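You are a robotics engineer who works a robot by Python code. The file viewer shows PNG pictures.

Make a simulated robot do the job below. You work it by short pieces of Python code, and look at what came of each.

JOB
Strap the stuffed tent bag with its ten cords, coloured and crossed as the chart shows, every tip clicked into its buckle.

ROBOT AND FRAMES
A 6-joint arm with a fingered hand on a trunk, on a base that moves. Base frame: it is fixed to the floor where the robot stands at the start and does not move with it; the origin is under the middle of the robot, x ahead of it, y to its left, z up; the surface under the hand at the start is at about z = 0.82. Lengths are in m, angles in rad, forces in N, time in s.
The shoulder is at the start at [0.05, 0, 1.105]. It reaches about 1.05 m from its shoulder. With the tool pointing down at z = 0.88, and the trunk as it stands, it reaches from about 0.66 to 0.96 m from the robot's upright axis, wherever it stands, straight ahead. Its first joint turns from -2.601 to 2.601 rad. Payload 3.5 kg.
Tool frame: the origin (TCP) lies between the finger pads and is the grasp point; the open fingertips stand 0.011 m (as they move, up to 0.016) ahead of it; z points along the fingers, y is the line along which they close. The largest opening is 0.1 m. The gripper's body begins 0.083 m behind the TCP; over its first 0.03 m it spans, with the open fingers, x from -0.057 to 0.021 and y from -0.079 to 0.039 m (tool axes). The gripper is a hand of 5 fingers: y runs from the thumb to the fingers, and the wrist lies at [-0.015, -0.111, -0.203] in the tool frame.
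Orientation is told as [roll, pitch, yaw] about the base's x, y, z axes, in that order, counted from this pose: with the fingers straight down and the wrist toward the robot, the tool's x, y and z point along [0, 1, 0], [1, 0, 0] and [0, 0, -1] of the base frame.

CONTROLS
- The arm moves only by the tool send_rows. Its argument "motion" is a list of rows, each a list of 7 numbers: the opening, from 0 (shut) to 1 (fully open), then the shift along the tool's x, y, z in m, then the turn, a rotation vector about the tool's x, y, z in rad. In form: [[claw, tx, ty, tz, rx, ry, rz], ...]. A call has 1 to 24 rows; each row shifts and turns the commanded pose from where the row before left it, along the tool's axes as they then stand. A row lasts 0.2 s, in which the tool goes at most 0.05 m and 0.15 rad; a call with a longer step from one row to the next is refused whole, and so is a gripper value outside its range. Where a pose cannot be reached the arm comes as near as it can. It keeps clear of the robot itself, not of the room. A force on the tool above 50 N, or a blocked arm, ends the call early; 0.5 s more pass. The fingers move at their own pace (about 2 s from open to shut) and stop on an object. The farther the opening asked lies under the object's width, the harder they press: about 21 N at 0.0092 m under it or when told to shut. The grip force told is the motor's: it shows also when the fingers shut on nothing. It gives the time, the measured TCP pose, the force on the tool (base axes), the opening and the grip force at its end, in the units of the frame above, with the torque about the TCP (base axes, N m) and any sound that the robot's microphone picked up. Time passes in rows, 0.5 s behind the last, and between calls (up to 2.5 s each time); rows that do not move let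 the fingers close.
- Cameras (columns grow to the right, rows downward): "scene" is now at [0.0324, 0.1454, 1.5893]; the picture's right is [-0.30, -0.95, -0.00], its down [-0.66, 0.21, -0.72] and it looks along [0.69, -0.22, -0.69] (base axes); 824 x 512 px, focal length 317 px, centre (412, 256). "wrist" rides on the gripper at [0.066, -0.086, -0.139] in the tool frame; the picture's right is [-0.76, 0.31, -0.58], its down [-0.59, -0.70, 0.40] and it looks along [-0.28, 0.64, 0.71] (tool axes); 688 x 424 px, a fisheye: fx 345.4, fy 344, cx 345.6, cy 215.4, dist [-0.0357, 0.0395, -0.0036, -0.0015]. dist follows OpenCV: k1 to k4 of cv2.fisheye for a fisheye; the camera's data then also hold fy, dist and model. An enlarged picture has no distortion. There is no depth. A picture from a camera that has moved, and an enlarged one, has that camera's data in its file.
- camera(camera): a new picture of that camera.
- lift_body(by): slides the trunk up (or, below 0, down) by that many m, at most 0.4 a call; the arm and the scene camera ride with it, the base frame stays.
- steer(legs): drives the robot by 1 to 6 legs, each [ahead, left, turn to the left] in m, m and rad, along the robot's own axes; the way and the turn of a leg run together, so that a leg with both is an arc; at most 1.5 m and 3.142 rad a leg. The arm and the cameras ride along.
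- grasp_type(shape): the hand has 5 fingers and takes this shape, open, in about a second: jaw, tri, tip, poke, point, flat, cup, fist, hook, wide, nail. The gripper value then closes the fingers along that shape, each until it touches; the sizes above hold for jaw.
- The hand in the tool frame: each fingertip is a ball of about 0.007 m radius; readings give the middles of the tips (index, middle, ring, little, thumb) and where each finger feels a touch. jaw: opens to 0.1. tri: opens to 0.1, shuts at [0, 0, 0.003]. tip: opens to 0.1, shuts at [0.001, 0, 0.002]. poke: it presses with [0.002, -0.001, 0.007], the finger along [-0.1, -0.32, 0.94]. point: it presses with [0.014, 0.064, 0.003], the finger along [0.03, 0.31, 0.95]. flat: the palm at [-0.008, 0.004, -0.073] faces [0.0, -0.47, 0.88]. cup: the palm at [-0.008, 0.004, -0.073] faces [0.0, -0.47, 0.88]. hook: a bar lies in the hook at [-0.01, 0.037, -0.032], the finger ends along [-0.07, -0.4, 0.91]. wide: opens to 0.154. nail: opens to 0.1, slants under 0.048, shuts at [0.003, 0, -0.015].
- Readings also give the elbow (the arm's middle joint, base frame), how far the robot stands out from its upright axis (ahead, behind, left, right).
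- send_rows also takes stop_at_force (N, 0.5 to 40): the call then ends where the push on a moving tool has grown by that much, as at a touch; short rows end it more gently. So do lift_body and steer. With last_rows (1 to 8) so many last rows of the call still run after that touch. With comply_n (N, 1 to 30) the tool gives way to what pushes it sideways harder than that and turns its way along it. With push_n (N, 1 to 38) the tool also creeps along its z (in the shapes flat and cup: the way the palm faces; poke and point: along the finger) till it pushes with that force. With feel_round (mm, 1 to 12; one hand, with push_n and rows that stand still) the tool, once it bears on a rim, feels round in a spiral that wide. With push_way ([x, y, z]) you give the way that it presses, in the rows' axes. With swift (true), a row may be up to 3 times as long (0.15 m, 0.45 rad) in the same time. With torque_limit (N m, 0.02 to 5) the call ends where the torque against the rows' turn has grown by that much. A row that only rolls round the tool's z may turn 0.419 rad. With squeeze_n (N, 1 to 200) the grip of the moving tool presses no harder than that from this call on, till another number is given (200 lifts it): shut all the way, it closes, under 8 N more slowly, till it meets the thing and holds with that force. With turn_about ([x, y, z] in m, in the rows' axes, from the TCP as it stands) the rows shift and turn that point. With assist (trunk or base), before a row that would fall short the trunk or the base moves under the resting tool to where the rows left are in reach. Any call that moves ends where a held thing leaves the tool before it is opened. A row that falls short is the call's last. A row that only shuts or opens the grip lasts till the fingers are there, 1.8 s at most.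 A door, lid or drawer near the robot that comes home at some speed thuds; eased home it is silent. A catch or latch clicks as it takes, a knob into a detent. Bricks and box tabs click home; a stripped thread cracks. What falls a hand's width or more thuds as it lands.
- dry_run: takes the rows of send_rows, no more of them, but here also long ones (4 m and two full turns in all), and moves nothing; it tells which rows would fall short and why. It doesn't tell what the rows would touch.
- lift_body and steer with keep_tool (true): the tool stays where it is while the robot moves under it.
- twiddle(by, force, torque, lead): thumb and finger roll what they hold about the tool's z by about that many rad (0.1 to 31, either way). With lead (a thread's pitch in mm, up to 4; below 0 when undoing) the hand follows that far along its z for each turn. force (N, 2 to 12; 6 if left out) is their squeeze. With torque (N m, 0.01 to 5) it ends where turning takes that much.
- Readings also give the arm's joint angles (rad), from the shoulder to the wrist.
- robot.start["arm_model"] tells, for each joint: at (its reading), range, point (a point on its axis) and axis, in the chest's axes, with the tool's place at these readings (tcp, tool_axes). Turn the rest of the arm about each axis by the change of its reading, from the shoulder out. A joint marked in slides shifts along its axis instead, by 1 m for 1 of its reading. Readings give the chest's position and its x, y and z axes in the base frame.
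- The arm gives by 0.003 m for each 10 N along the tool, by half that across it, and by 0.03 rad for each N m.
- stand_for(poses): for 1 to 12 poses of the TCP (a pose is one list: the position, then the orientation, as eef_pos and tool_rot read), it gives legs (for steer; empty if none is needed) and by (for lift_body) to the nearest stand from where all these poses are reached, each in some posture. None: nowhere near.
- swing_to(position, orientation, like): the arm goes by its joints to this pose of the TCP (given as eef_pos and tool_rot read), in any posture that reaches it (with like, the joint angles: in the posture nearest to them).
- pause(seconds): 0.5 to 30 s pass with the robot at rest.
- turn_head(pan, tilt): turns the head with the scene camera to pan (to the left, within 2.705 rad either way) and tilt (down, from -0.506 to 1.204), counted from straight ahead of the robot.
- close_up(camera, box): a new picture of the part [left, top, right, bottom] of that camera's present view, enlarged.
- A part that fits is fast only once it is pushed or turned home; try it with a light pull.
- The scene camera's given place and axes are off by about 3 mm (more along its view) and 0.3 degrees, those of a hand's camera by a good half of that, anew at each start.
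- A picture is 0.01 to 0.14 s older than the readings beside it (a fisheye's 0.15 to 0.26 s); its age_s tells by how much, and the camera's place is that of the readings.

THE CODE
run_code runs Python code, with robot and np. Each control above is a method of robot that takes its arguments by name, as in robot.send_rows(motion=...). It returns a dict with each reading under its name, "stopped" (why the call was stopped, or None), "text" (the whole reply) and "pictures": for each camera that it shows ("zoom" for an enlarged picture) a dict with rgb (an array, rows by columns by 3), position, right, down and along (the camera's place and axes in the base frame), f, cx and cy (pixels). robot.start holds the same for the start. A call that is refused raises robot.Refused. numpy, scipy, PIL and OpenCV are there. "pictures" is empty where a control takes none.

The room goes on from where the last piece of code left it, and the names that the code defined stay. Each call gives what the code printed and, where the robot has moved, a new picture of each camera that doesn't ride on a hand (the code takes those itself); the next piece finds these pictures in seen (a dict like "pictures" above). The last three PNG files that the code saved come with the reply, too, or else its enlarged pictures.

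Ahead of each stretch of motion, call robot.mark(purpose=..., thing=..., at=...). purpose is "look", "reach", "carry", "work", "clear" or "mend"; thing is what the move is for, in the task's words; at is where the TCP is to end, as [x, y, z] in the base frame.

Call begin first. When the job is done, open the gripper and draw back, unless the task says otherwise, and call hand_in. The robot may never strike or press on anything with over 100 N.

Request:
begin()

```text
The code runs in /workdir/runs/start0.
time_s: 0.0
eef_pos: [0.6937, -0.263, 1.1901]
tool_rot: [0.0, -0.001, 0.001]
ft_force: [0.7, 0.3, 0.4]
wrist_torque: [-0.02, 0.01, -0.02]
gripper_width: 0.0999
finger_force: 0.0
shape: jaw
fingertips: [[0.0065, 0.0543, -0.0008], [-0.011, 0.0576, 0.0037], [-0.0281, 0.0572, 0.0004], [-0.0427, 0.0523, -0.0207], [-0.0003, -0.0582, 0.0021]]
joint angles: [0.482, 2.018, 0.0, 0.187, 0.284, -1.435, -0.435]
elbow: [0.5023, -0.2356, 1.3537]
trunk travel left (down, up): [-0.6, 0.11]
robot x, y, heading: [0.0015, 0.0008, 0.002]
stands out: [0.764, 0.31, 0.31, 0.327]
chest position: [0.0001, 0.0015, 1.1053]
chest axes: [[1.0, 0.0, 0.0006], [0.0, 1.0, 0.0], [-0.0006, 0.0, 1.0]]
head pan, tilt: [-0.305, 0.764]
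at 0 s; pictures: scene
```

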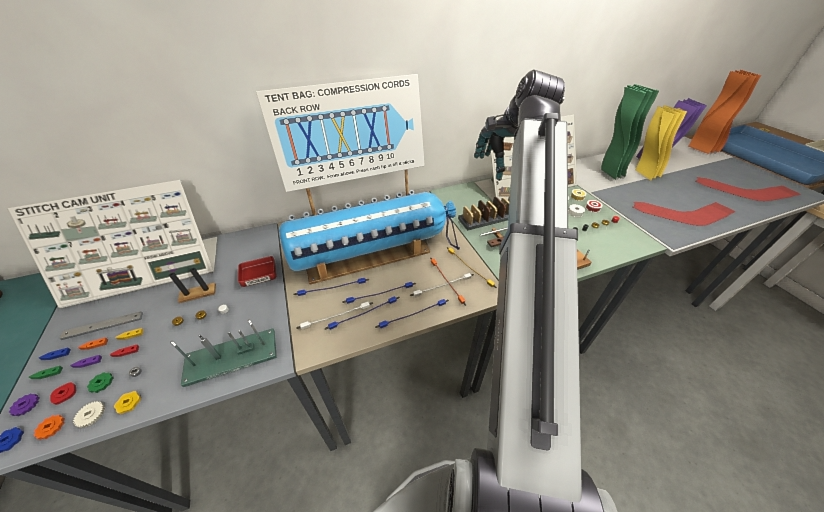

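```python
import json
print(robot.start.keys())
print(robot.start['arm_model'])
from PIL import Image
def save(p,name):
    Image.fromarray(p['rgb']).save(name)
r=robot.close_up(camera='scene',box=[250,65,440,200]); save(r['pictures']['zoom'],'chart.png'); print(r['text'])
r=robot.close_up(camera='scene',box=[270,170,480,300]); save(r['pictures']['zoom'],'bag.png')
r=robot.close_up(camera='scene',box=[280,230,510,350]); save(r['pictures']['zoom'],'cords.png')
print({k:(v if k!='rgb' else v.shape) for k,v in r['pictures']['zoom'].items()})
```

```text
dict_keys(['stopped', 'text', 'time_s', 'eef_pos', 'tool_rot', 'ft_force', 'wrist_torque', 'gripper_width', 'finger_force', 'shape', 'fingertips', 'joint angles', 'elbow', 'trunk travel left (down, up)', 'robot x, y, heading', 'stands out', 'chest position', 'chest axes', 'head pan, tilt', 'pictures', 'arm_model'])
{'at': [0.48119, 2.01743, 0.0, 0.18692, 0.28484, -1.43414, -0.43476], 'range': [[-2.56563, 2.56563], [0.66323, 2.40855], [0.0, 0.0], [0.0, 0.33161], [-2.86234, 2.86234], [-2.00713, 2.00713], [-3.00197, 3.00197]], 'point': [[0.0506, 0.0, -0.1297], [0.0507, -0.0001, 0.0003], [0.3386, -0.1503, 0.1556], [0.5041, -0.2367, 0.2448], [0.5041, -0.2367, 0.2448], [0.5841, -0.2784, 0.2879], [0.6232, -0.2784, 0.236]], 'axis': [[-0.0006, 0.0, -1.0], [-0.4628, -0.8865, 0.0003], [0.0, 0.0, 0.0], [0.7998, -0.4174, 0.4314], [0.7998, -0.4174, 0.4314], [-0.3367, -0.9069, -0.2532], [0.6013, -0.0001, -0.799]], 'slides': [False, False, False, True, False, False, False], 'tcp': [0.6952, -0.2634, 0.0849], 'tool_axes': [[0.0001, 1.0, -0.0001], [1.0, -0.0001, -0.0007], [-0.0007, -0.0001, -1.0]]}
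3.79 times; it has an f, cx and cy of its own
{'position': array([0.0324, 0.1454, 1.5893]), 'right': array([-3.005e-01, -9.538e-01, -1.000e-04]), 'down': array([-0.6594,  0.2079, -0.7225]), 'along': array([ 0.6891, -0.217 , -0.6914]), 'f': 1135.9, 'cx': 472.9, 'cy': 134.2, 'age_s': 0.081, 'rgb': (512, 824, 3)}
at 0 s; pictures: chart.png, bag.png, cords.png
```

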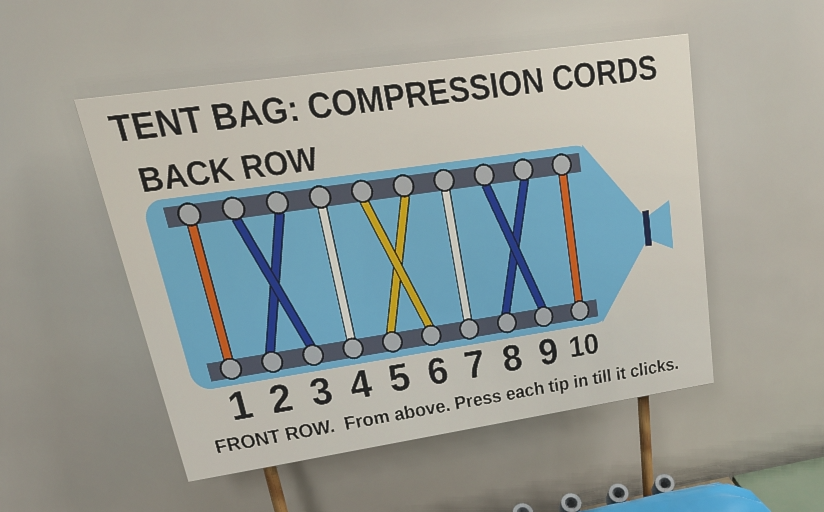

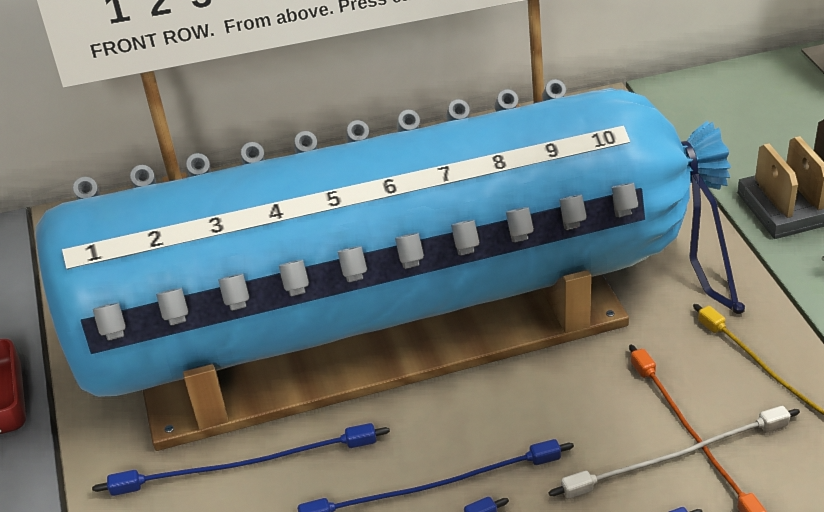

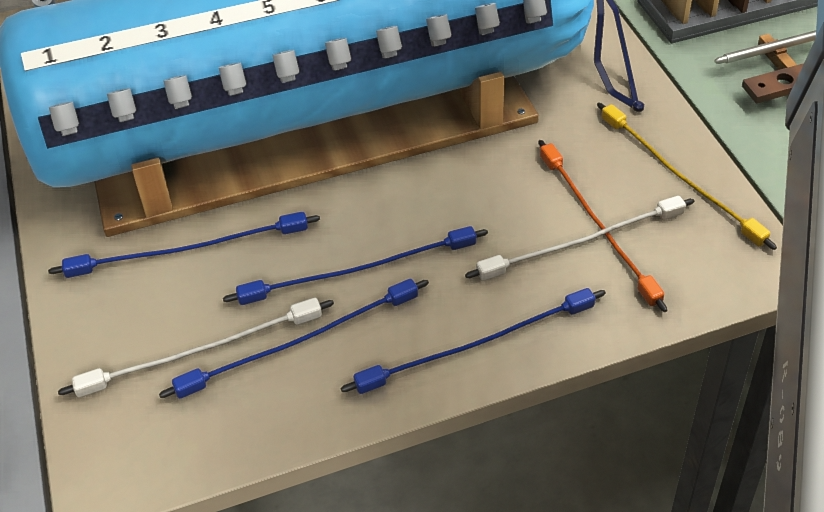

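```python
r=robot.close_up(camera='scene',box=[275,200,355,270]); save(r['pictures']['zoom'],'a.png'); print(r['text'])
r=robot.close_up(camera='scene',box=[380,175,470,255]); save(r['pictures']['zoom'],'b.png')
r=robot.close_up(camera='scene',box=[280,100,400,172]); save(r['pictures']['zoom'],'c.png')
```

```text
7.32 times; it has an f, cx and cy of its own
at 0 s; pictures: a.png, b.png, c.png
```

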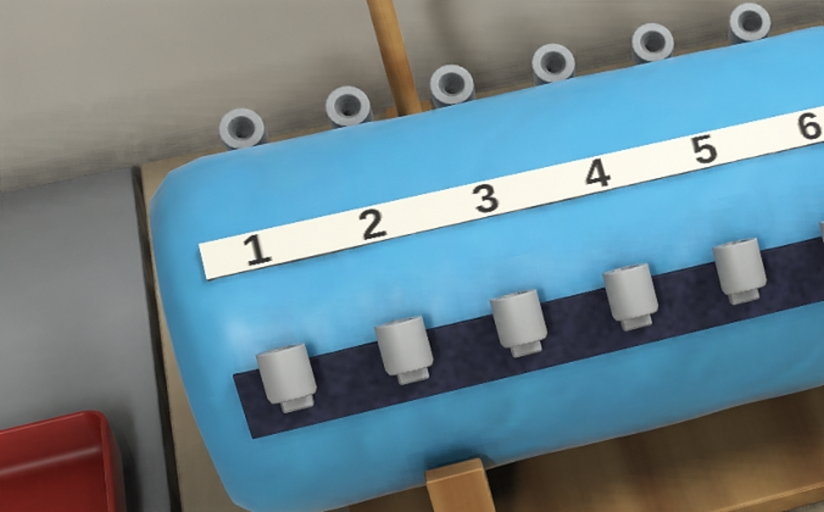

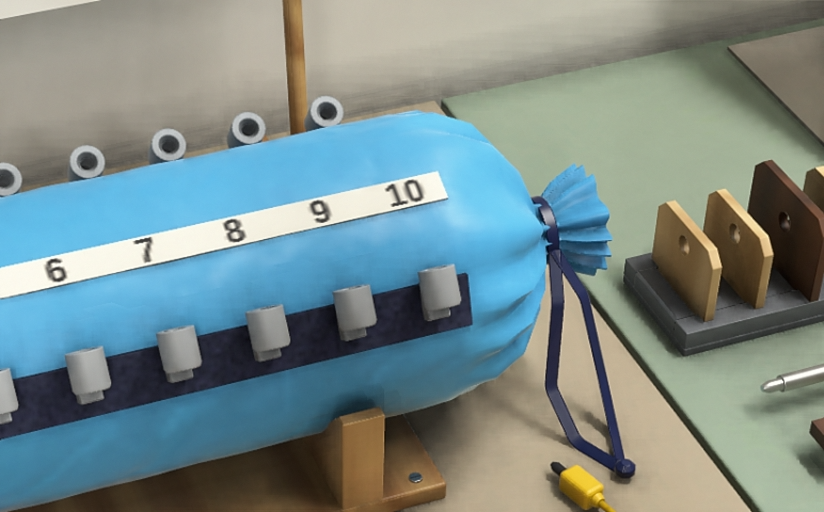

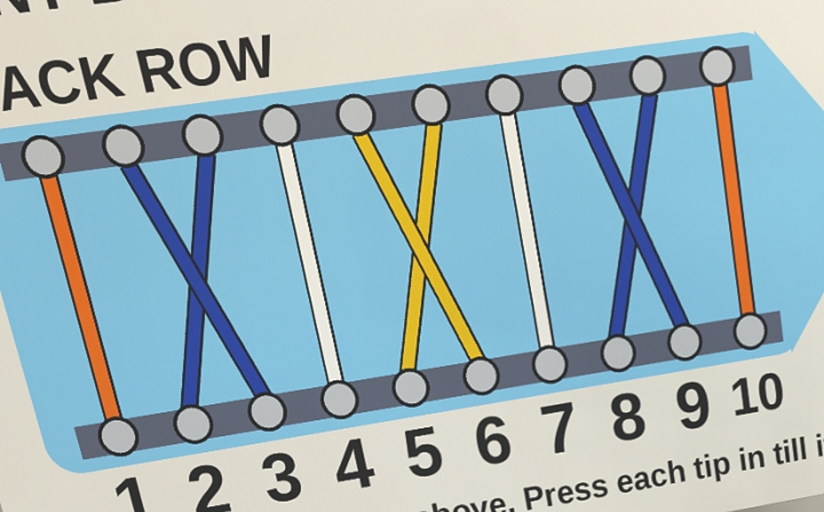

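```python
r=robot.camera(camera='wrist'); save(r['pictures']['wrist'],'a.png'); print(r['text'])
print({k:(v if k!='rgb' else v.shape) for k,v in r['pictures']['wrist'].items()})
r=robot.close_up(camera='scene',box=[420,160,680,320]); save(r['pictures']['zoom'],'b.png')
r=robot.close_up(camera='scene',box=[0,170,330,470]); save(r['pictures']['zoom'],'c.png')
```

```text
taken
{'position': array([ 0.6075, -0.1974,  1.3293]), 'right': array([ 0.3083, -0.7559,  0.5776]), 'down': array([-0.7022, -0.5904, -0.3979]), 'along': array([ 0.6418, -0.2829, -0.7128]), 'f': 345.4, 'cx': 345.6, 'cy': 215.4, 'fy': 344.0, 'dist': array([-0.0357,  0.0395, -0.0036, -0.0015]), 'model': 'fisheye', 'age_s': 0.183, 'rgb': (424, 688, 3)}
at 0 s; pictures: a.png, b.png, c.png
```

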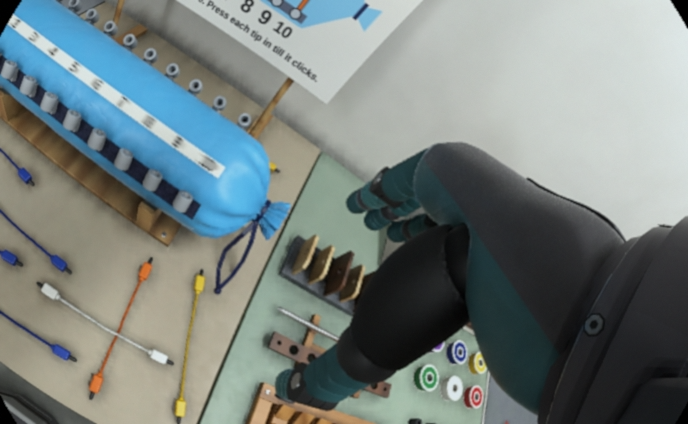

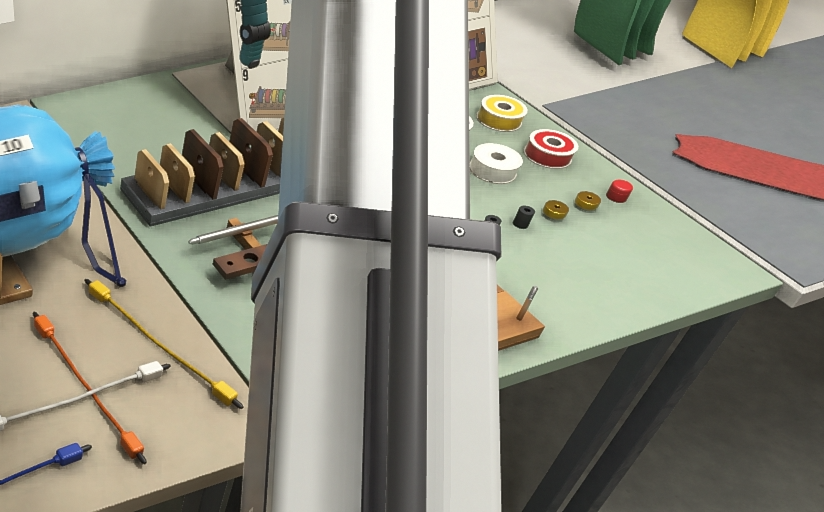

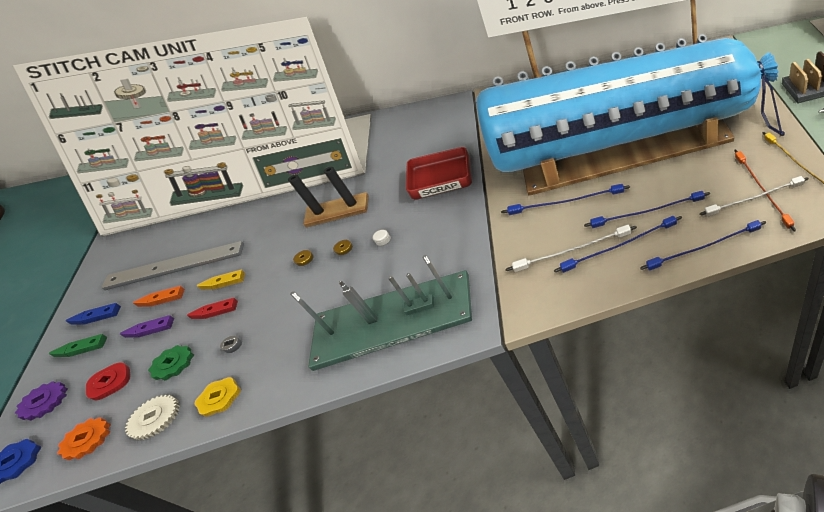

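```python
W0=r0=robot.camera(camera='wrist')['pictures']['wrist']
S0=robot.camera(camera='scene')['pictures']['scene']
r=robot.close_up(camera='wrist',box=[170,60,340,220]); Wz1=r['pictures']['zoom']; save(Wz1,'a.png'); print(r['text'])
r=robot.close_up(camera='wrist',box=[0,0,200,170]); Wz2=r['pictures']['zoom']; save(Wz2,'b.png')
r=robot.close_up(camera='wrist',box=[60,110,260,260]); Wz3=r['pictures']['zoom']; save(Wz3,'c.png')
print({k:(v if k!='rgb' else v.shape) for k,v in Wz3.items()})
```

```text
3.34 times; it has an f, cx and cy of its own
{'position': array([ 0.6075, -0.1974,  1.3293]), 'right': array([ 0.3083, -0.7559,  0.5776]), 'down': array([-0.7022, -0.5904, -0.3979]), 'along': array([ 0.6418, -0.2829, -0.7128]), 'f': 767.3, 'cx': 882.9, 'cy': 440.7, 'age_s': 0.183, 'rgb': (688, 688, 3)}
at 0 s; pictures: a.png, b.png, c.png
```

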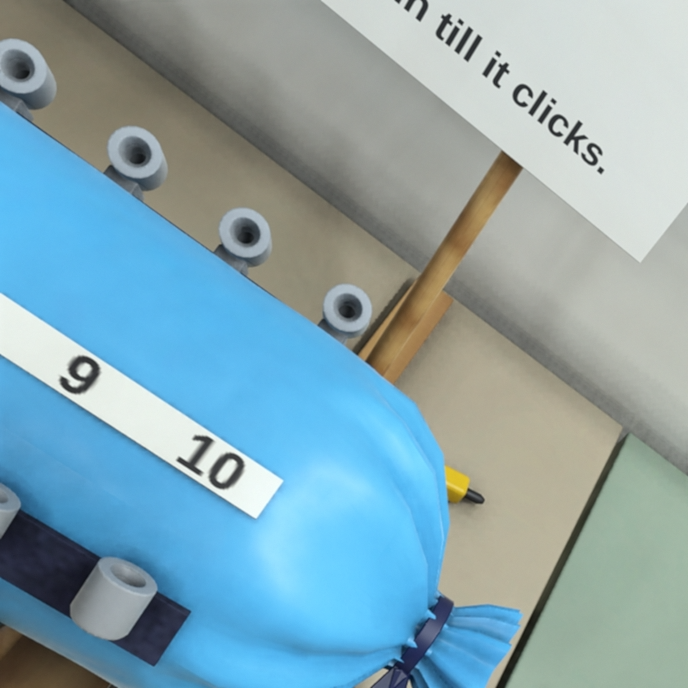

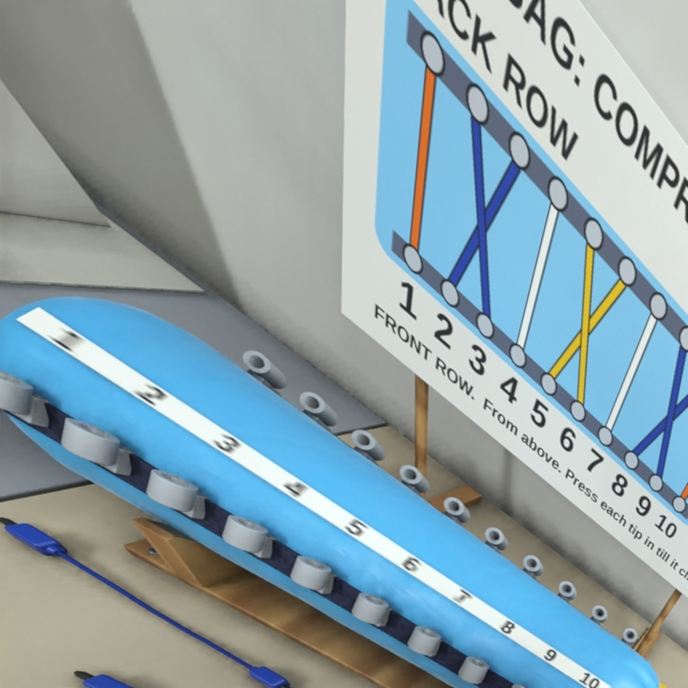

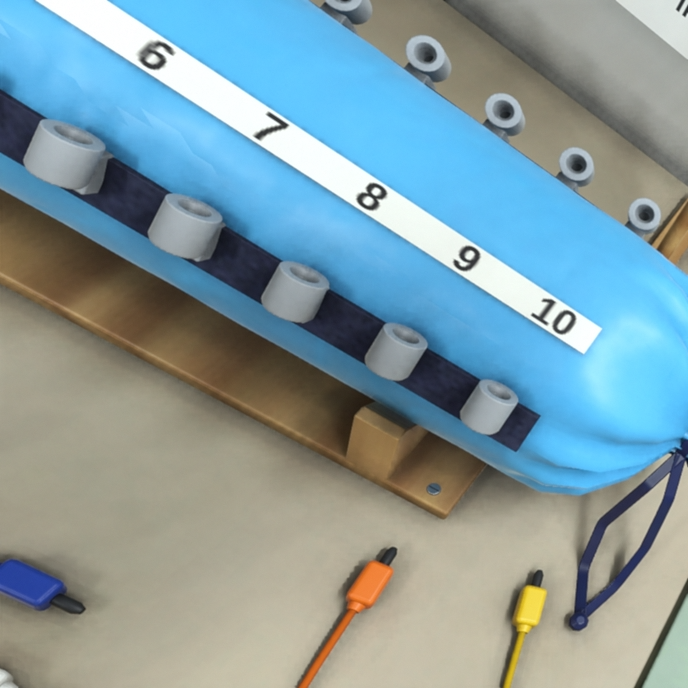

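```python
import cv2
from scipy.spatial.transform import Rotation as Rot
from scipy.optimize import least_squares
from PIL import ImageDraw
np.set_printoptions(precision=4,suppress=True,linewidth=160)
def ray(p,u,v):
    if p.get('model')=='fisheye':
        K=np.array([[p['f'],0,p['cx']],[0,p['fy'],p['cy']],[0,0,1.]])
        x,y=cv2.fisheye.undistortPoints(np.array([[[u,v]]],float),K,np.array(p['dist'],float))[0,0]
    else:
        x=(u-p['cx'])/p['f']; y=(v-p['cy'])/p['f']
    d=x*np.array(p['right'])+y*np.array(p['down'])+np.array(p['along'])
    return np.array(p['position'],float),d/np.linalg.norm(d)
def onz(p,u,v,z):
    o,d=ray(p,u,v); return o+d*(z-o[2])/d[2]
def proj(p,X):
    X=np.atleast_2d(X)-np.array(p['position'])
    c=np.stack([X@np.array(p['right']),X@np.array(p['down']),X@np.array(p['along'])],1)
    if p.get('model')=='fisheye':
        r=np.hypot(c[:,0],c[:,1]); th=np.arctan2(r,c[:,2]); k=p['dist']
        td=th*(1+k[0]*th**2+k[1]*th**4+k[2]*th**6+k[3]*th**8)
        return np.stack([p['f']*td*c[:,0]/np.maximum(r,1e-12)+p['cx'],p['fy']*td*c[:,1]/np.maximum(r,1e-12)+p['cy']],1)
    return np.stack([p['f']*c[:,0]/c[:,2]+p['cx'],p['f']*c[:,1]/c[:,2]+p['cy']],1)
def tri(obs):
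    A=np.zeros((3,3));b=np.zeros(3);R=[]
    for p,u,v in obs:
        o,d=ray(p,u,v);M=np.eye(3)-np.outer(d,d);A+=M;b+=M@o;R.append((o,M))
    X=np.linalg.solve(A,b)
    return X,[float(np.linalg.norm(M@(X-o))) for o,M in R]
def zoom(cam,box):
    return robot.close_up(camera=cam,box=[float(b) for b in box])['pictures']['zoom']
Sz1=zoom('scene',[280,190,370,270]);Sz2=zoom('scene',[360,175,450,255])
save(Sz1,'a.png');save(Sz2,'b.png')
Wz4=zoom('wrist',[130,90,240,220]);save(Wz4,'c.png')
```

```text
at 0 s; pictures: a.png, b.png, c.png
```

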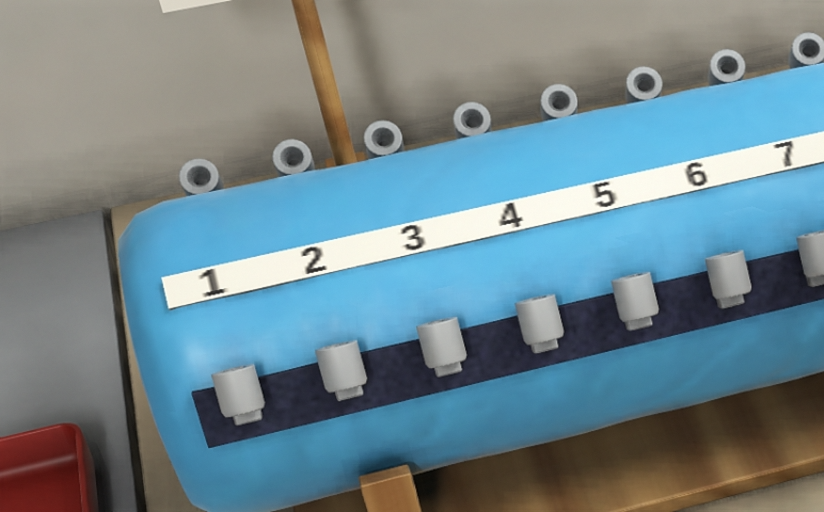

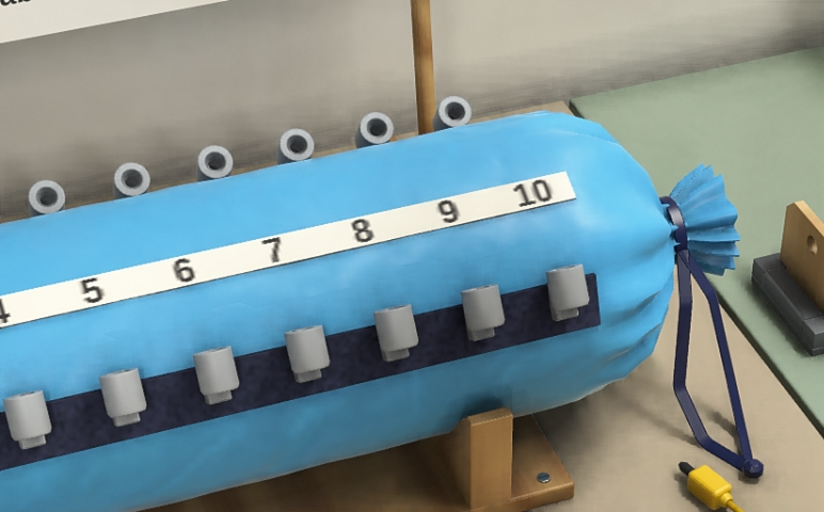

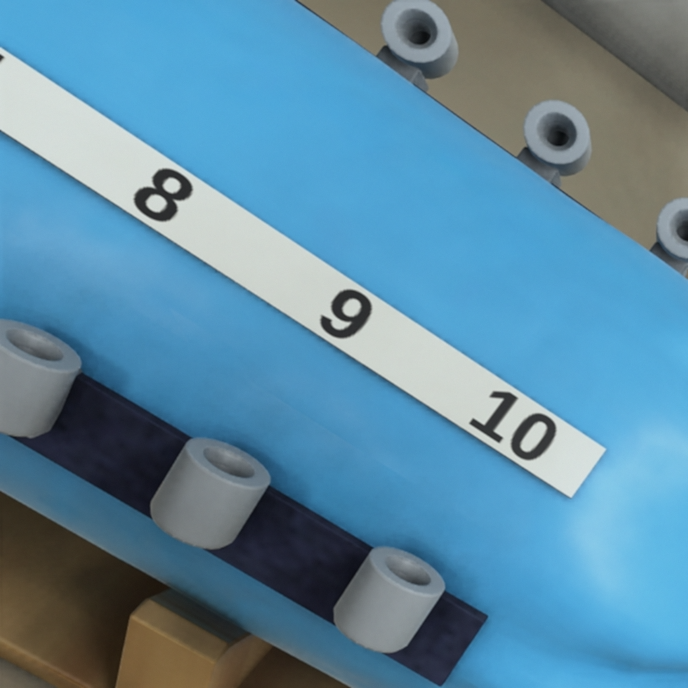

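```python
backS={1:(Sz1,199,176),2:(Sz1,292,156),3:(Sz1,383,137),4:(Sz1,471.5,118),5:(Sz1,559,100),6:(Sz2,131.5,178.5),7:(Sz2,214.5,161),8:(Sz2,296.5,143.5),9:(Sz2,376,127),10:(Sz2,454.5,110.5)}
backW={1:(Wz2,257,362),2:(Wz2,312,404),3:(Wz2,362,441),4:(Wz2,410,476),5:(Wz2,454,508),6:(Wz2,495,537),7:(Wz1,20,65),8:(Wz1,134,151),9:(Wz1,244,233),10:(Wz1,347,308)}
for i in range(1,11):
    print('B',i,*tri([backS[i],backW[i]]))
frS={6:(Sz2,212,349),7:(Sz2,304,327.5),8:(Sz2,393,307),9:(Sz2,480,286.5),10:(Sz2,565,267)}
frW={6:(Wz3,73,136),7:(Wz3,193,209),8:(Wz3,303,276),9:(Wz4,229,462),10:(Wz4,407,572)}
for i in frS: print('F',i,*tri([frS[i],frW[i]]))
print('strip10 corners',tri([(Sz2,568,171.5),(Wz4,606,450)]),tri([(Sz2,576,198),(Wz4,572,497)]))
print('screw',tri([(Sz2,544,478),(Wz3,434,489)]))
print('yellow tip',tri([(Sz2,682,464),(Wz3,539,571)]))
print('knot',tri([(Sz2,753,468),(Wz3,578,621)]))
print('chart corner', tri([(S0,424.5,165.5),(Wz1,641,262)]), tri([(S0,286,191.5),(Wz2,342,313)]))
print('back yellow',onz(Wz1,484,499,0.826),onz(Wz1,455,485,0.828))
print('table corner',onz(Wz1,624,430,0.82),onz(Wz1,414,280,0.82), onz(Wz1,540,610,0.82))
print('table front',onz(S0,297,375,0.82),onz(S0,494,309,0.82),onz(S0,278,224,0.82))
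```

```text
B 1 [0.928  0.2664 0.9754] [0.0015061641694692235, 0.0015061641694695893]
B 2 [0.9296 0.2205 0.9757] [0.002199267379286434, 0.0021992673792863757]
B 3 [0.9309 0.1749 0.9768] [0.002154499455747675, 0.0021544994557474305]
B 4 [0.9341 0.1296 0.9766] [0.002257294021082074, 0.0022572940210821364]
B 5 [0.9366 0.0839 0.9769] [0.0020251604517321966, 0.002025160451732306]
B 6 [0.94   0.0389 0.9769] [0.0015217244927677855, 0.0015217244927678408]
B 7 [ 0.9424 -0.006   0.9783] [0.0005803832258596703, 0.0005803832258596343]
B 8 [ 0.9419 -0.0511  0.9808] [0.000577322620587514, 0.0005773226205876079]
B 9 [ 0.9435 -0.096   0.9814] [0.0006042704537995065, 0.0006042704537997377]
B 10 [ 0.9443 -0.1407  0.9832] [0.0002301974128008435, 0.00023019741280081533]
F 6 [0.7879 0.0295 0.9777] [0.0006732696820327886, 0.0006732696820326823]
F 7 [ 0.7894 -0.016   0.979 ] [0.00032096303650867137, 0.0003209630365086773]
F 8 [ 0.7913 -0.061   0.9798] [3.068782948417892e-05, 3.068782948424041e-05]
F 9 [ 0.7943 -0.106   0.9804] [0.000709429738087319, 0.0007094297380873807]
F 10 [ 0.7959 -0.1507  0.9813] [0.0009706983049886948, 0.0009706983049888343]
strip10 corners (array([ 0.8431, -0.1682,  1.0042]), [0.0011903587925086207, 0.0011903587925084036]) (array([ 0.8315, -0.1688,  0.9955]), [0.0010951565225585322, 0.0010951565225586946])
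screw (array([ 0.7957, -0.1432,  0.8411]), [0.0016508472108310978, 0.0016508472108311468])
yellow tip (array([ 0.788 , -0.2204,  0.8371]), [0.002488168370436745, 0.002488168370436463])
knot (array([ 0.7751, -0.2574,  0.8349]), [0.0025689230100013594, 0.0025689230100013213])
chart corner (array([ 1.0325, -0.2179,  1.0278]), [0.0008872059386722237, 0.0008872059386720436]) (array([1.0194, 0.2706, 1.0163]), [0.002662510434501178, 0.002662510434501168])
back yellow [ 1.0467 -0.2368  0.826 ] [ 1.04   -0.2195  0.828 ]
table corner [ 1.1729 -0.2851  0.82  ] [ 1.1561 -0.1298  0.82  ] [ 1.0119 -0.2976  0.82  ]
table front [0.4724 0.3109 0.82  ] [ 0.507  -0.2609  0.82  ] [1.1304 0.3509 0.82  ]
at 0 s; pictures: none, as the robot has not moved
```

```python
Sz3=zoom('scene',[405,245,505,310]);save(Sz3,'a.png')
Wz5=zoom('wrist',[25,250,225,424]);save(Wz5,'b.png')
Sz4=zoom('scene',[288,270,420,340]);save(Sz4,'c.png')
```

```text
at 0 s; pictures: a.png, b.png, c.png
```

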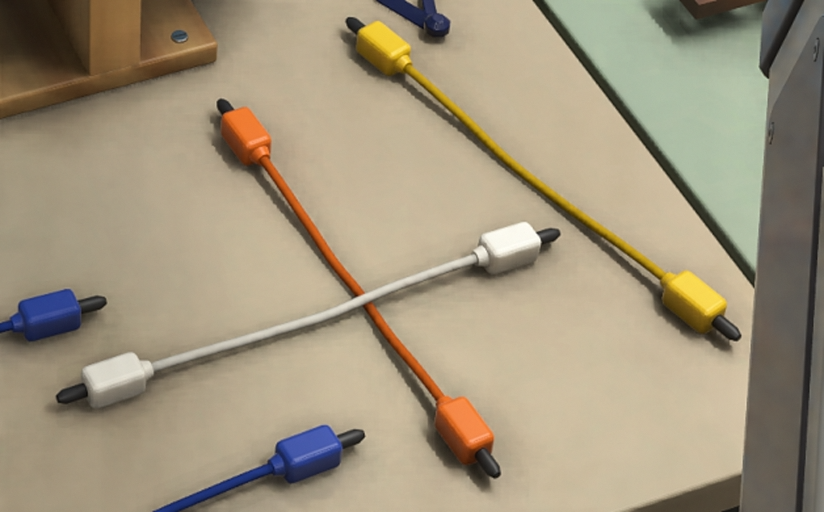

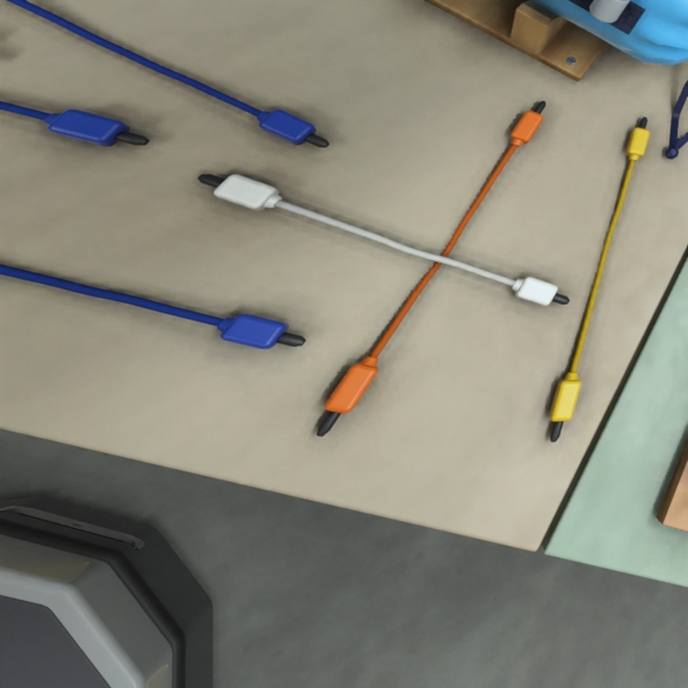

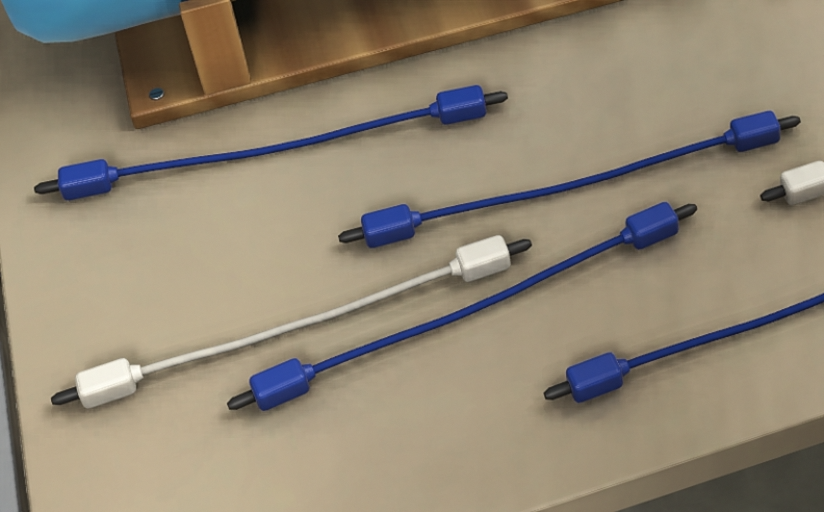

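```python
pts={'Ow far':((219,100),(543,102)),'Ow near':((497,476),(320,435)),'Y far':((348,19),(644,118)),'Y near':((739,338),(554,441)),
'W left':((57,399),(198,178)),'W right':((560,233),(569,300)),'Bl2 r':((107,301),(329,144)),'Bl4 r':((365,434),(305,342))}
P={}
for k,(a,b) in pts.items():
    P[k],e=tri([(Sz3,*a),(Wz5,*b)]);print(k,P[k],round(e[0],4))
for a,b in [('Ow far','Ow near'),('Y far','Y near'),('W left','W right')]: print(np.linalg.norm(P[a]-P[b]))
z=0.83
def pl(p,tip,b0,b1):
    t,a,b=[onz(p,*q,z) for q in (tip,b0,b1)]
    print(t,'pin',round(np.linalg.norm(t-a),4),'body',round(np.linalg.norm(a-b),4))
    return t
pl(Sz4,(34,189),(61,184),(109,175));pl(Sz4,(508,96),(484,100),(439,107))
pl(Sz4,(51,400),(80,391),(132,376));pl(Sz4,(532,243),(508,251),(459,266))
pl(Sz4,(228,406),(255,394),(305,375));pl(Sz4,(697,208),(675,215),(629,233))
pl(Sz4,(338,238),(364,232),(412,219));pl(Sz4,(800,120),(778,125),(733,137))
pl(Sz4,(544,396),(570,386),(620,369))
print(onz(Wz5,544,551,0.822),onz(Wz5,0,430,0.822))
```

```text
Ow far [ 0.7568 -0.1478  0.8364] 0.0012
Ow near [ 0.5386 -0.1796  0.8304] 0.0022
Y far [ 0.7877 -0.2197  0.8376] 0.0018
Y near [ 0.5723 -0.2992  0.8301] 0.0028
W left [ 0.6219 -0.0329  0.8328] 0.0007
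W right [ 0.6458 -0.2555  0.8307] 0.0033
Bl2 r [ 0.6657 -0.0664  0.8319] 0.0019
Bl4 r [ 0.5723 -0.1397  0.8307] 0.0022
0.22049605161046087
0.22969605768763715
0.22394484095287265
[0.7364 0.3061 0.83  ] pin 0.0129 body 0.023
[0.7267 0.0705 0.83  ] pin 0.0124 body 0.0231
[0.6084 0.304  0.83  ] pin 0.0127 body 0.023
[0.63   0.0792 0.83  ] pin 0.0121 body 0.0241
[0.5813 0.2287 0.83  ] pin 0.0126 body 0.0231
[ 0.6267 -0.0023  0.83  ] pin 0.0114 body 0.0244
[0.661  0.1677 0.83  ] pin 0.0125 body 0.0235
[ 0.6659 -0.0679  0.83  ] pin 0.0117 body 0.0241
[0.544  0.0927 0.83  ] pin 0.0125 body 0.0238
[ 0.5233 -0.329   0.822 ] [ 0.5047 -0.0627  0.822 ]
at 0 s; pictures: none, as the robot has not moved
```

```python
robot.mark(purpose='reach',thing='cord tip',at=[0.6937,-0.263,1.19])
r=robot.grasp_type(shape='tip');print(r['text'])
W1=robot.camera(camera='wrist')['pictures']['wrist'];save(W1,'a.png')
save(zoom('scene',[455,60,585,200]),'b.png')
save(zoom('scene',[240,60,440,200]),'c.png')
```

```text
time_s: 0.9
eef_pos: [0.6939, -0.2633, 1.1903]
tool_rot: [0.0, -0.003, 0.001]
ft_force: [0.0, -0.2, 0.2]
wrist_torque: [-0.01, -0.02, -0.04]
gripper_width: 0.0994
finger_force: 0.1
shape: tip
fingertips: [[0.0011, 0.0559, -0.001], [-0.0093, -0.0111, -0.0288], [-0.0243, -0.0147, -0.0351], [-0.0347, -0.0133, -0.041], [-0.0003, -0.0582, 0.0021]]
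joint angles: [0.482, 2.018, 0.0, 0.187, 0.284, -1.433, -0.435]
elbow: [0.5023, -0.2356, 1.3537]
trunk travel left (down, up): [-0.6, 0.11]
robot x, y, heading: [0.0015, 0.0008, 0.002]
stands out: [0.758, 0.31, 0.31, 0.328]
chest position: [0.0001, 0.0014, 1.1053]
chest axes: [[1.0, 0.0, 0.0007], [0.0, 1.0, 0.0], [-0.0007, 0.0, 1.0]]
head pan, tilt: [-0.305, 0.764]
at 1 s; pictures: scene, a.png, b.png, c.png
```

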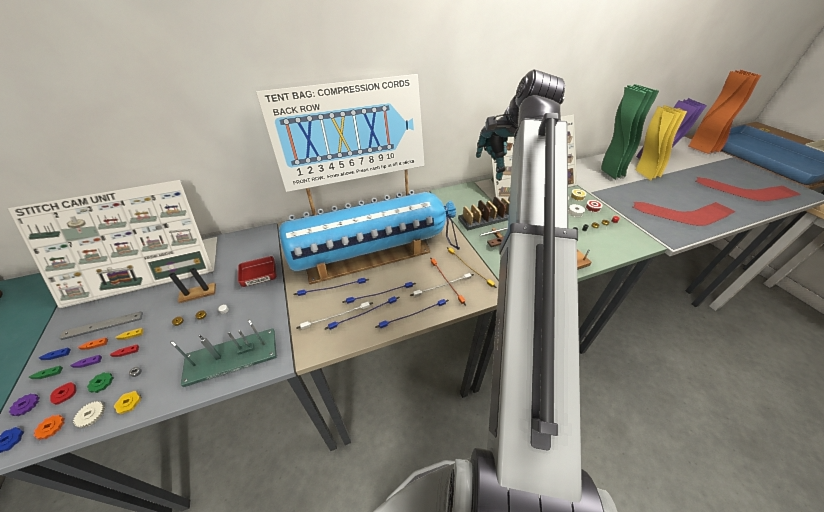

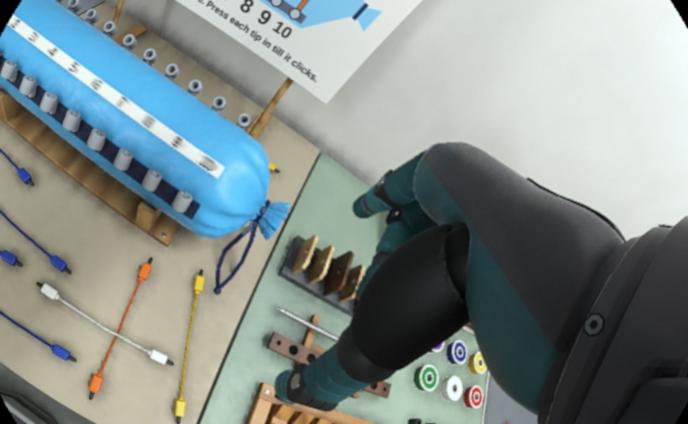

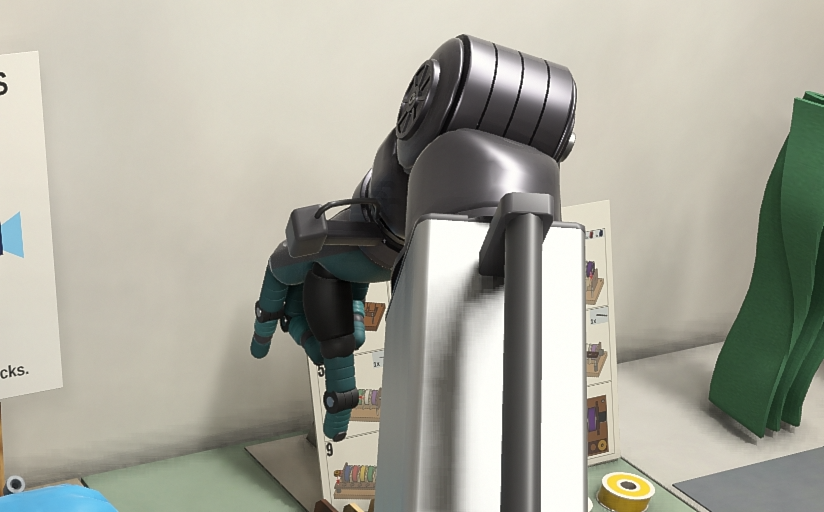

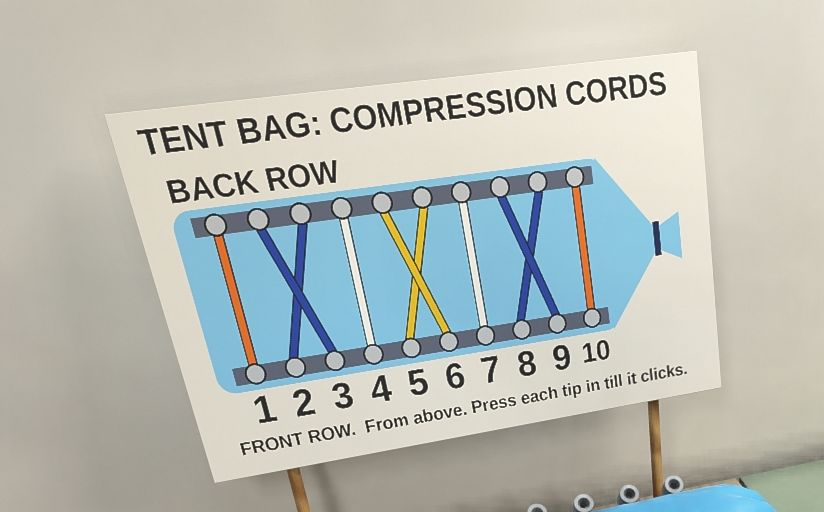

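```python
Sc=zoom('scene',[240,60,440,200])
CP=[]
for a,b in [((215.5,225),(433,52)),((255.5,373.5),(413,258)),((460.5,191.5),(657,305)),((485.5,335),(605,436)),((215,482),(342,313))]:
    X,e=tri([(Sc,*a),(Wz2,*b)]);print(X,e[0]);CP.append(X)
X,e=tri([(Sc,721,387),(Wz1,641,262)]);print(X,e);CP.append(X)
CP=np.array(CP);c=CP.mean(0);n=np.linalg.svd(CP-c)[2][2];print('plane',c,n)
def onplane(p,u,v,c,n):
    o,d=ray(p,u,v);return o+d*((c-o)@n)/(d@n)
for q in [(106,114),(696,51),(721,387),(215,482)]: print(onplane(Sc,*q,c,n))
print('pole R',tri([(Sc,653,401),(Wz1,510,158)]),'pole L',tri([(Sc,293,469),(Wz2,421,375)]))
AM=robot.start['arm_model']
q0=np.array(AM['at']);PT=np.array(AM['point']);AX=np.array(AM['axis']);RG=np.array(AM['range'])
T0=np.eye(4);T0[:3,:3]=np.array(AM['tool_axes']).T;T0[:3,3]=AM['tcp']
R00=np.array([[0,1,0],[1,0,0],[0,0,-1.]]).T
def fk(q):
    T=np.eye(4)
    for i in range(7):
        if i==2: continue
        d=q[i]-q0[i];M=np.eye(4)
        if i==3: M[:3,3]=AX[i]*d
        else:
            Rm=Rot.from_rotvec(AX[i]/np.linalg.norm(AX[i])*d).as_matrix();M[:3,:3]=Rm;M[:3,3]=PT[i]-Rm@PT[i]
        T=T@M
    return T@T0
def rpy2R(rpy): return Rot.from_euler('xyz',rpy).as_matrix()@R00
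def R2rpy(R): return Rot.from_matrix(R@R00.T).as_euler('xyz')
wc=PT[5]; print('wrist in tool',T0[:3,:3].T@(wc-T0[:3,3]), 'last axis in tool',T0[:3,:3].T@AX[6], 'dist',np.linalg.norm(wc-PT[1]))
print(np.cross(AX[4],wc-PT[4]),np.cross(AX[6],wc-PT[6]),np.cross(AX[3],wc-PT[1]))
```

```text
[1.0766 0.2159 1.2175] 0.002322274331494866
[1.0446 0.2134 1.1006] 0.001983147449604234
[1.0853 0.0102 1.2186] 0.0033232804219649904
[1.0526 0.007  1.1026] 0.0022441618174512596
[1.0191 0.2704 1.016 ] 0.0021683167093342207
[ 1.034  -0.2181  1.0262] [0.0004145345580023954, 0.0004145345580024123]
plane [1.052  0.0831 1.1136] [-0.9607 -0.0266  0.2765]
[1.1013 0.2752 1.3032]
[ 1.1161 -0.2151  1.3073]
[ 1.0352 -0.2183  1.0259]
[1.0194 0.2707 1.0183]
pole R (array([ 1.0416, -0.1498,  1.0171]), [0.0013017562955058028, 0.0013017562955057879]) pole L (array([1.0325, 0.2024, 1.0107]), [0.0005822810106234736, 0.0005822810106233124])
wrist in tool [-0.015  -0.1112 -0.2029] last axis in tool [0.     0.6019 0.7986] dist 0.6668434673894617
[-0.  0.  0.] [-0.  0. -0.] [0.     0.0001 0.0001]
at 1 s; pictures: 027_zoom.png
```

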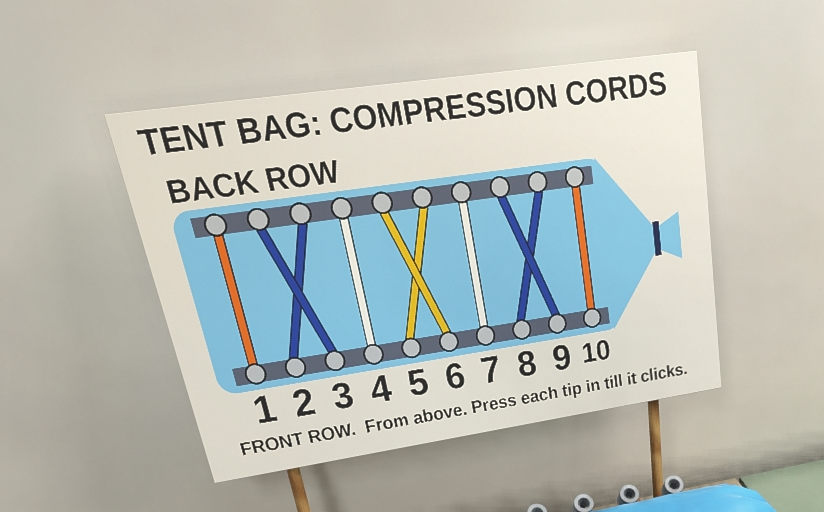

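```python
WT=np.array([-0.015,-0.1112,-0.2029]); LT=np.array([0,0.6019,0.7986]);LT/=np.linalg.norm(LT)
def unit(v): v=np.array(v,float);return v/np.linalg.norm(v)
def ik(p,R,base,qref=None):
    # base=(x,y,heading,chest z)
    Rb=Rot.from_euler('z',base[2]).as_matrix()
    pc=Rb.T@(np.array(p)-np.array([base[0],base[1],base[3]]));Rc=Rb.T@R
    w=pc+Rc@WT-PT[1];d=np.linalg.norm(w)
    q=q0.copy();q[0]=-np.arctan2(w[1],w[0]);q[1]=np.pi/2+np.arcsin(w[2]/d);q[3]=d-0.66684+q0[3]
    Ra=Rot.from_rotvec(unit(AX[0])*(q[0]-q0[0])).as_matrix()@Rot.from_rotvec(unit(AX[1])*(q[1]-q0[1])).as_matrix()
    M=Ra.T@Rc@T0[:3,:3].T
    f=unit(AX[4]);a5=Rot.from_rotvec(-f*q0[4]).apply(unit(AX[5]));a5=unit(a5-f*(a5@f))
    B=np.stack([f,a5,np.cross(f,a5)],1)
    Z=Rot.from_euler('XYX',q0[4:7]).as_matrix()
    E=(B.T@M@B)@Z
    e=Rot.from_matrix(E).as_euler('XYX')
    sols=[e,np.array([e[0]+np.pi,-e[1],e[2]+np.pi])]
    sols=[(s+np.pi)%(2*np.pi)-np.pi for s in sols]
    ref=q0 if qref is None else np.array(qref)
    s=min(sols,key=lambda s:np.abs(s-ref[4:7]).sum());q[4:7]=s
    return q
def margin(q):
    m=np.minimum(q-RG[:,0],RG[:,1]-q);m[2]=9;return m
print(ik(robot.start['eef_pos'],rpy2R(robot.start['tool_rot']),(0,0.0015,0,1.1053)))
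def toolR(a,theta,fam,up=(0,0,1)):
    # a: pin direction; up: normal of plug's top face; theta: lean; fam +1: pin along +x, -1: pin along -x
    a=unit(a);n=np.array(up,float);n=unit(n-a*(n@a))
    z=-n*np.cos(theta)+a*np.sin(theta);x=fam*(a*np.cos(theta)+n*np.sin(theta))
    return np.stack([x,np.cross(z,x),z],1)
D=np.radians
aF=np.array([-np.cos(D(50)),0,-np.sin(D(50))]);aB=aF*[-1,1,1]
base=(0.10,0.15,0,1.215)
for nm,p,R in [('W2L',(0.624,-0.057,0.83),toolR((-0.1,1,0),D(15),1)),('F4',(0.80,0.12,0.99),toolR(aF,D(15),1)),('F1',(0.79,0.255,0.99),toolR(aF,D(15),1)),
   ('B4',(0.925,0.13,0.99),toolR(aB,D(50),-1)),('B4 pick',(0.96,0.13,0.96),toolR(aB,D(55),-1)),('B1',(0.92,0.266,0.99),toolR(aB,D(50),-1)),('O1',(0.562,-0.176,0.83),toolR((-1,-0.15,0),D(15),1)),('Bl4R',(0.569,-0.116,0.83),toolR((0.12,-1,0),D(15),1))]:
    q=ik(p,R,base);T=fk(q);print(nm,q,margin(q).min().round(3),np.abs(T[:3,:3]-R).max().round(4))
```

```text
[ 0.4841  2.017   0.      0.1859  0.2878 -1.4332 -0.4384]
W2L [ 0.6566  1.178   0.      0.0248  0.7551 -0.9656 -1.0454] 0.025 0.0
F4 [ 0.2532  1.4814  0.      0.0855  0.8401 -1.2128 -2.2336] 0.086 0.0001
F1 [ 0.0114  1.4767  0.      0.0577  0.7841 -1.0344 -2.0538] 0.058 0.0001
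B4 [ 0.1646  1.5428  0.      0.3205  0.6379 -1.6465 -1.7197] 0.011 0.0001
B4 pick [ 0.1611  1.5074  0.      0.3389  0.6503 -1.5477 -1.7904] -0.007 0.0001
B1 [-0.0062  1.5422  0.      0.3047  0.6461 -1.5437 -1.5832] 0.027 0.0001
O1 [ 0.7115  1.2829  0.      0.2004  0.2545 -1.9254 -2.3342] 0.082 0.0001
Bl4R [ 0.3433  1.2347  0.      0.1058 -0.4778 -1.7379  2.8096] 0.106 0.0001
at 1 s; pictures: none, as the robot has not moved
```

```python
def brief(r):
    print('t',r['time_s'],'stop',r['stopped'],'pos',r['eef_pos'],'rot',r['tool_rot'],'F',r['ft_force'],'w',r['gripper_width'],'ff',r['finger_force'])
    ex=[l for l in r['text'].split('\n') if not l.startswith(('time_s','eef_pos','tool_rot','ft_force','wrist_torque','gripper_width','finger_force','shape','fingertips','joint angles','elbow','trunk travel','robot x','stands out','chest','head pan'))]
    if ex: print('  |',' | '.join(ex))
robot.mark(purpose='reach',thing='white cord',at=[0.81,-0.10,1.30])
r=robot.lift_body(by=0.10);brief(r)
r=robot.steer(legs=[[0.115,0.16,0]]);print(r['text'])
r=robot.turn_head(pan=-0.30,tilt=0.88);LAST=r;print(r['text'])
W2=robot.camera(camera='wrist')['pictures']['wrist'];save(W2,'a.png')
```

```text
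t 2.7 stop None pos [0.6927, -0.2639, 1.2906] rot [0.0, -0.003, 0.001] F [0.7, 0.5, 0.4] w 0.0994 ff 0.1
time_s: 4.5
eef_pos: [0.8093, -0.104, 1.2906]
tool_rot: [0.0, -0.003, 0.001]
ft_force: [-0.4, 0.2, -1.1]
wrist_torque: [0.0, -0.02, 0.0]
gripper_width: 0.0994
finger_force: 0.1
shape: tip
fingertips: [[0.0011, 0.0559, -0.001], [-0.0083, -0.0104, -0.0316], [-0.0243, -0.017, -0.0408], [-0.0327, -0.0172, -0.0485], [-0.0003, -0.0582, 0.0021]]
joint angles: [0.482, 2.018, 0.0, 0.187, 0.284, -1.433, -0.436]
elbow: [0.6193, -0.0771, 1.4504]
trunk travel left (down, up): [-0.7, 0.01]
robot x, y, heading: [0.1152, 0.1592, 0.005]
stands out: [0.758, 0.326, 0.31, 0.327]
chest position: [0.1139, 0.1595, 1.2041]
chest axes: [[1.0, 0.0, 0.0005], [0.0, 1.0, -0.0003], [-0.0005, 0.0003, 1.0]]
head pan, tilt: [-0.305, 0.764]
time_s: 5.6
eef_pos: [0.8078, -0.1033, 1.2904]
tool_rot: [0.0, -0.003, 0.001]
ft_force: [0.2, -1.3, 0.1]
wrist_torque: [-0.02, 0.01, -0.02]
gripper_width: 0.0994
finger_force: 0.0
shape: tip
fingertips: [[0.0011, 0.0559, -0.001], [-0.0083, -0.0104, -0.0316], [-0.0243, -0.017, -0.0408], [-0.0327, -0.0172, -0.0485], [-0.0003, -0.0582, 0.0021]]
joint angles: [0.482, 2.018, 0.0, 0.187, 0.286, -1.433, -0.436]
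elbow: [0.6193, -0.0771, 1.4504]
trunk travel left (down, up): [-0.7, 0.01]
robot x, y, heading: [0.1149, 0.1588, 0.005]
stands out: [0.758, 0.326, 0.31, 0.328]
chest position: [0.1123, 0.1599, 1.2048]
chest axes: [[1.0, 0.0001, 0.0006], [-0.0001, 1.0, 0.0], [-0.0006, 0.0, 1.0]]
head pan, tilt: [-0.3, 0.878]
at 6 s; pictures: scene, a.png
```

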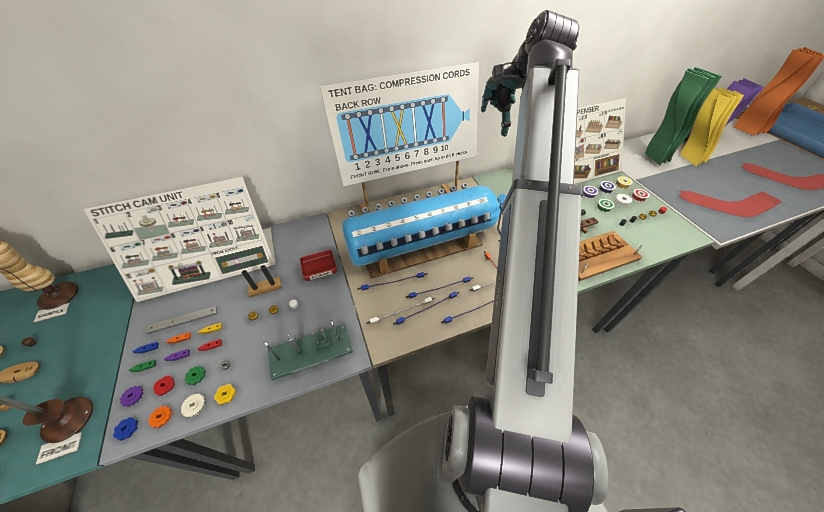

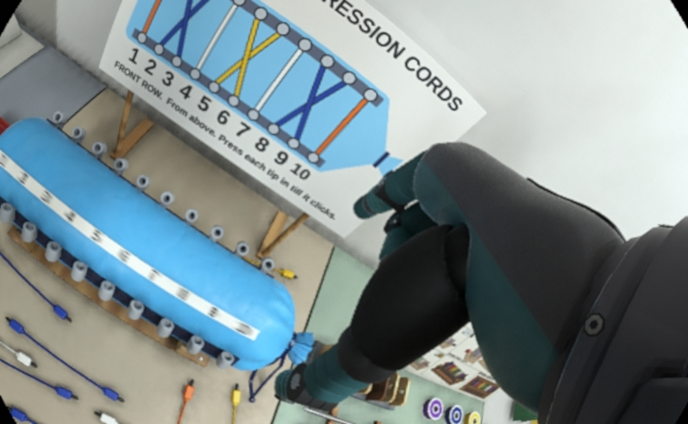

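```python
S2=seen['scene']
Wa=zoom('wrist',[0,95,150,300]);save(Wa,'a.png')
Wb=zoom('wrist',[100,170,310,380]);save(Wb,'b.png')
Sa=zoom('scene',[338,178,505,268]);save(Sa,'c.png')
for p in (Wa,Wb,Sa): print({k:(v if k!='rgb' else v.shape) for k,v in p.items()})
```

```text
{'position': array([ 0.7214, -0.0368,  1.4294]), 'right': array([ 0.3041, -0.7572,  0.578 ]), 'down': array([-0.7025, -0.5881, -0.4008]), 'along': array([ 0.6435, -0.2842, -0.7108]), 'f': 666.1, 'cx': 1115.8, 'cy': 406.8, 'age_s': 0.162, 'rgb': (688, 688, 3)}
{'position': array([ 0.7214, -0.0368,  1.4294]), 'right': array([ 0.3041, -0.7572,  0.578 ]), 'down': array([-0.7025, -0.5881, -0.4008]), 'along': array([ 0.6435, -0.2842, -0.7108]), 'f': 795.4, 'cx': 770.6, 'cy': 149.3, 'age_s': 0.162, 'rgb': (688, 688, 3)}
{'position': array([0.141 , 0.307 , 1.6803]), 'right': array([-0.2963, -0.9551, -0.0002]), 'down': array([-0.7346,  0.228 , -0.639 ]), 'along': array([ 0.6103, -0.1892, -0.7692]), 'f': 1564.4, 'cx': 365.1, 'cy': 418.8, 'age_s': 0.093, 'rgb': (512, 824, 3)}
at 6 s; pictures: a.png, b.png, c.png
```

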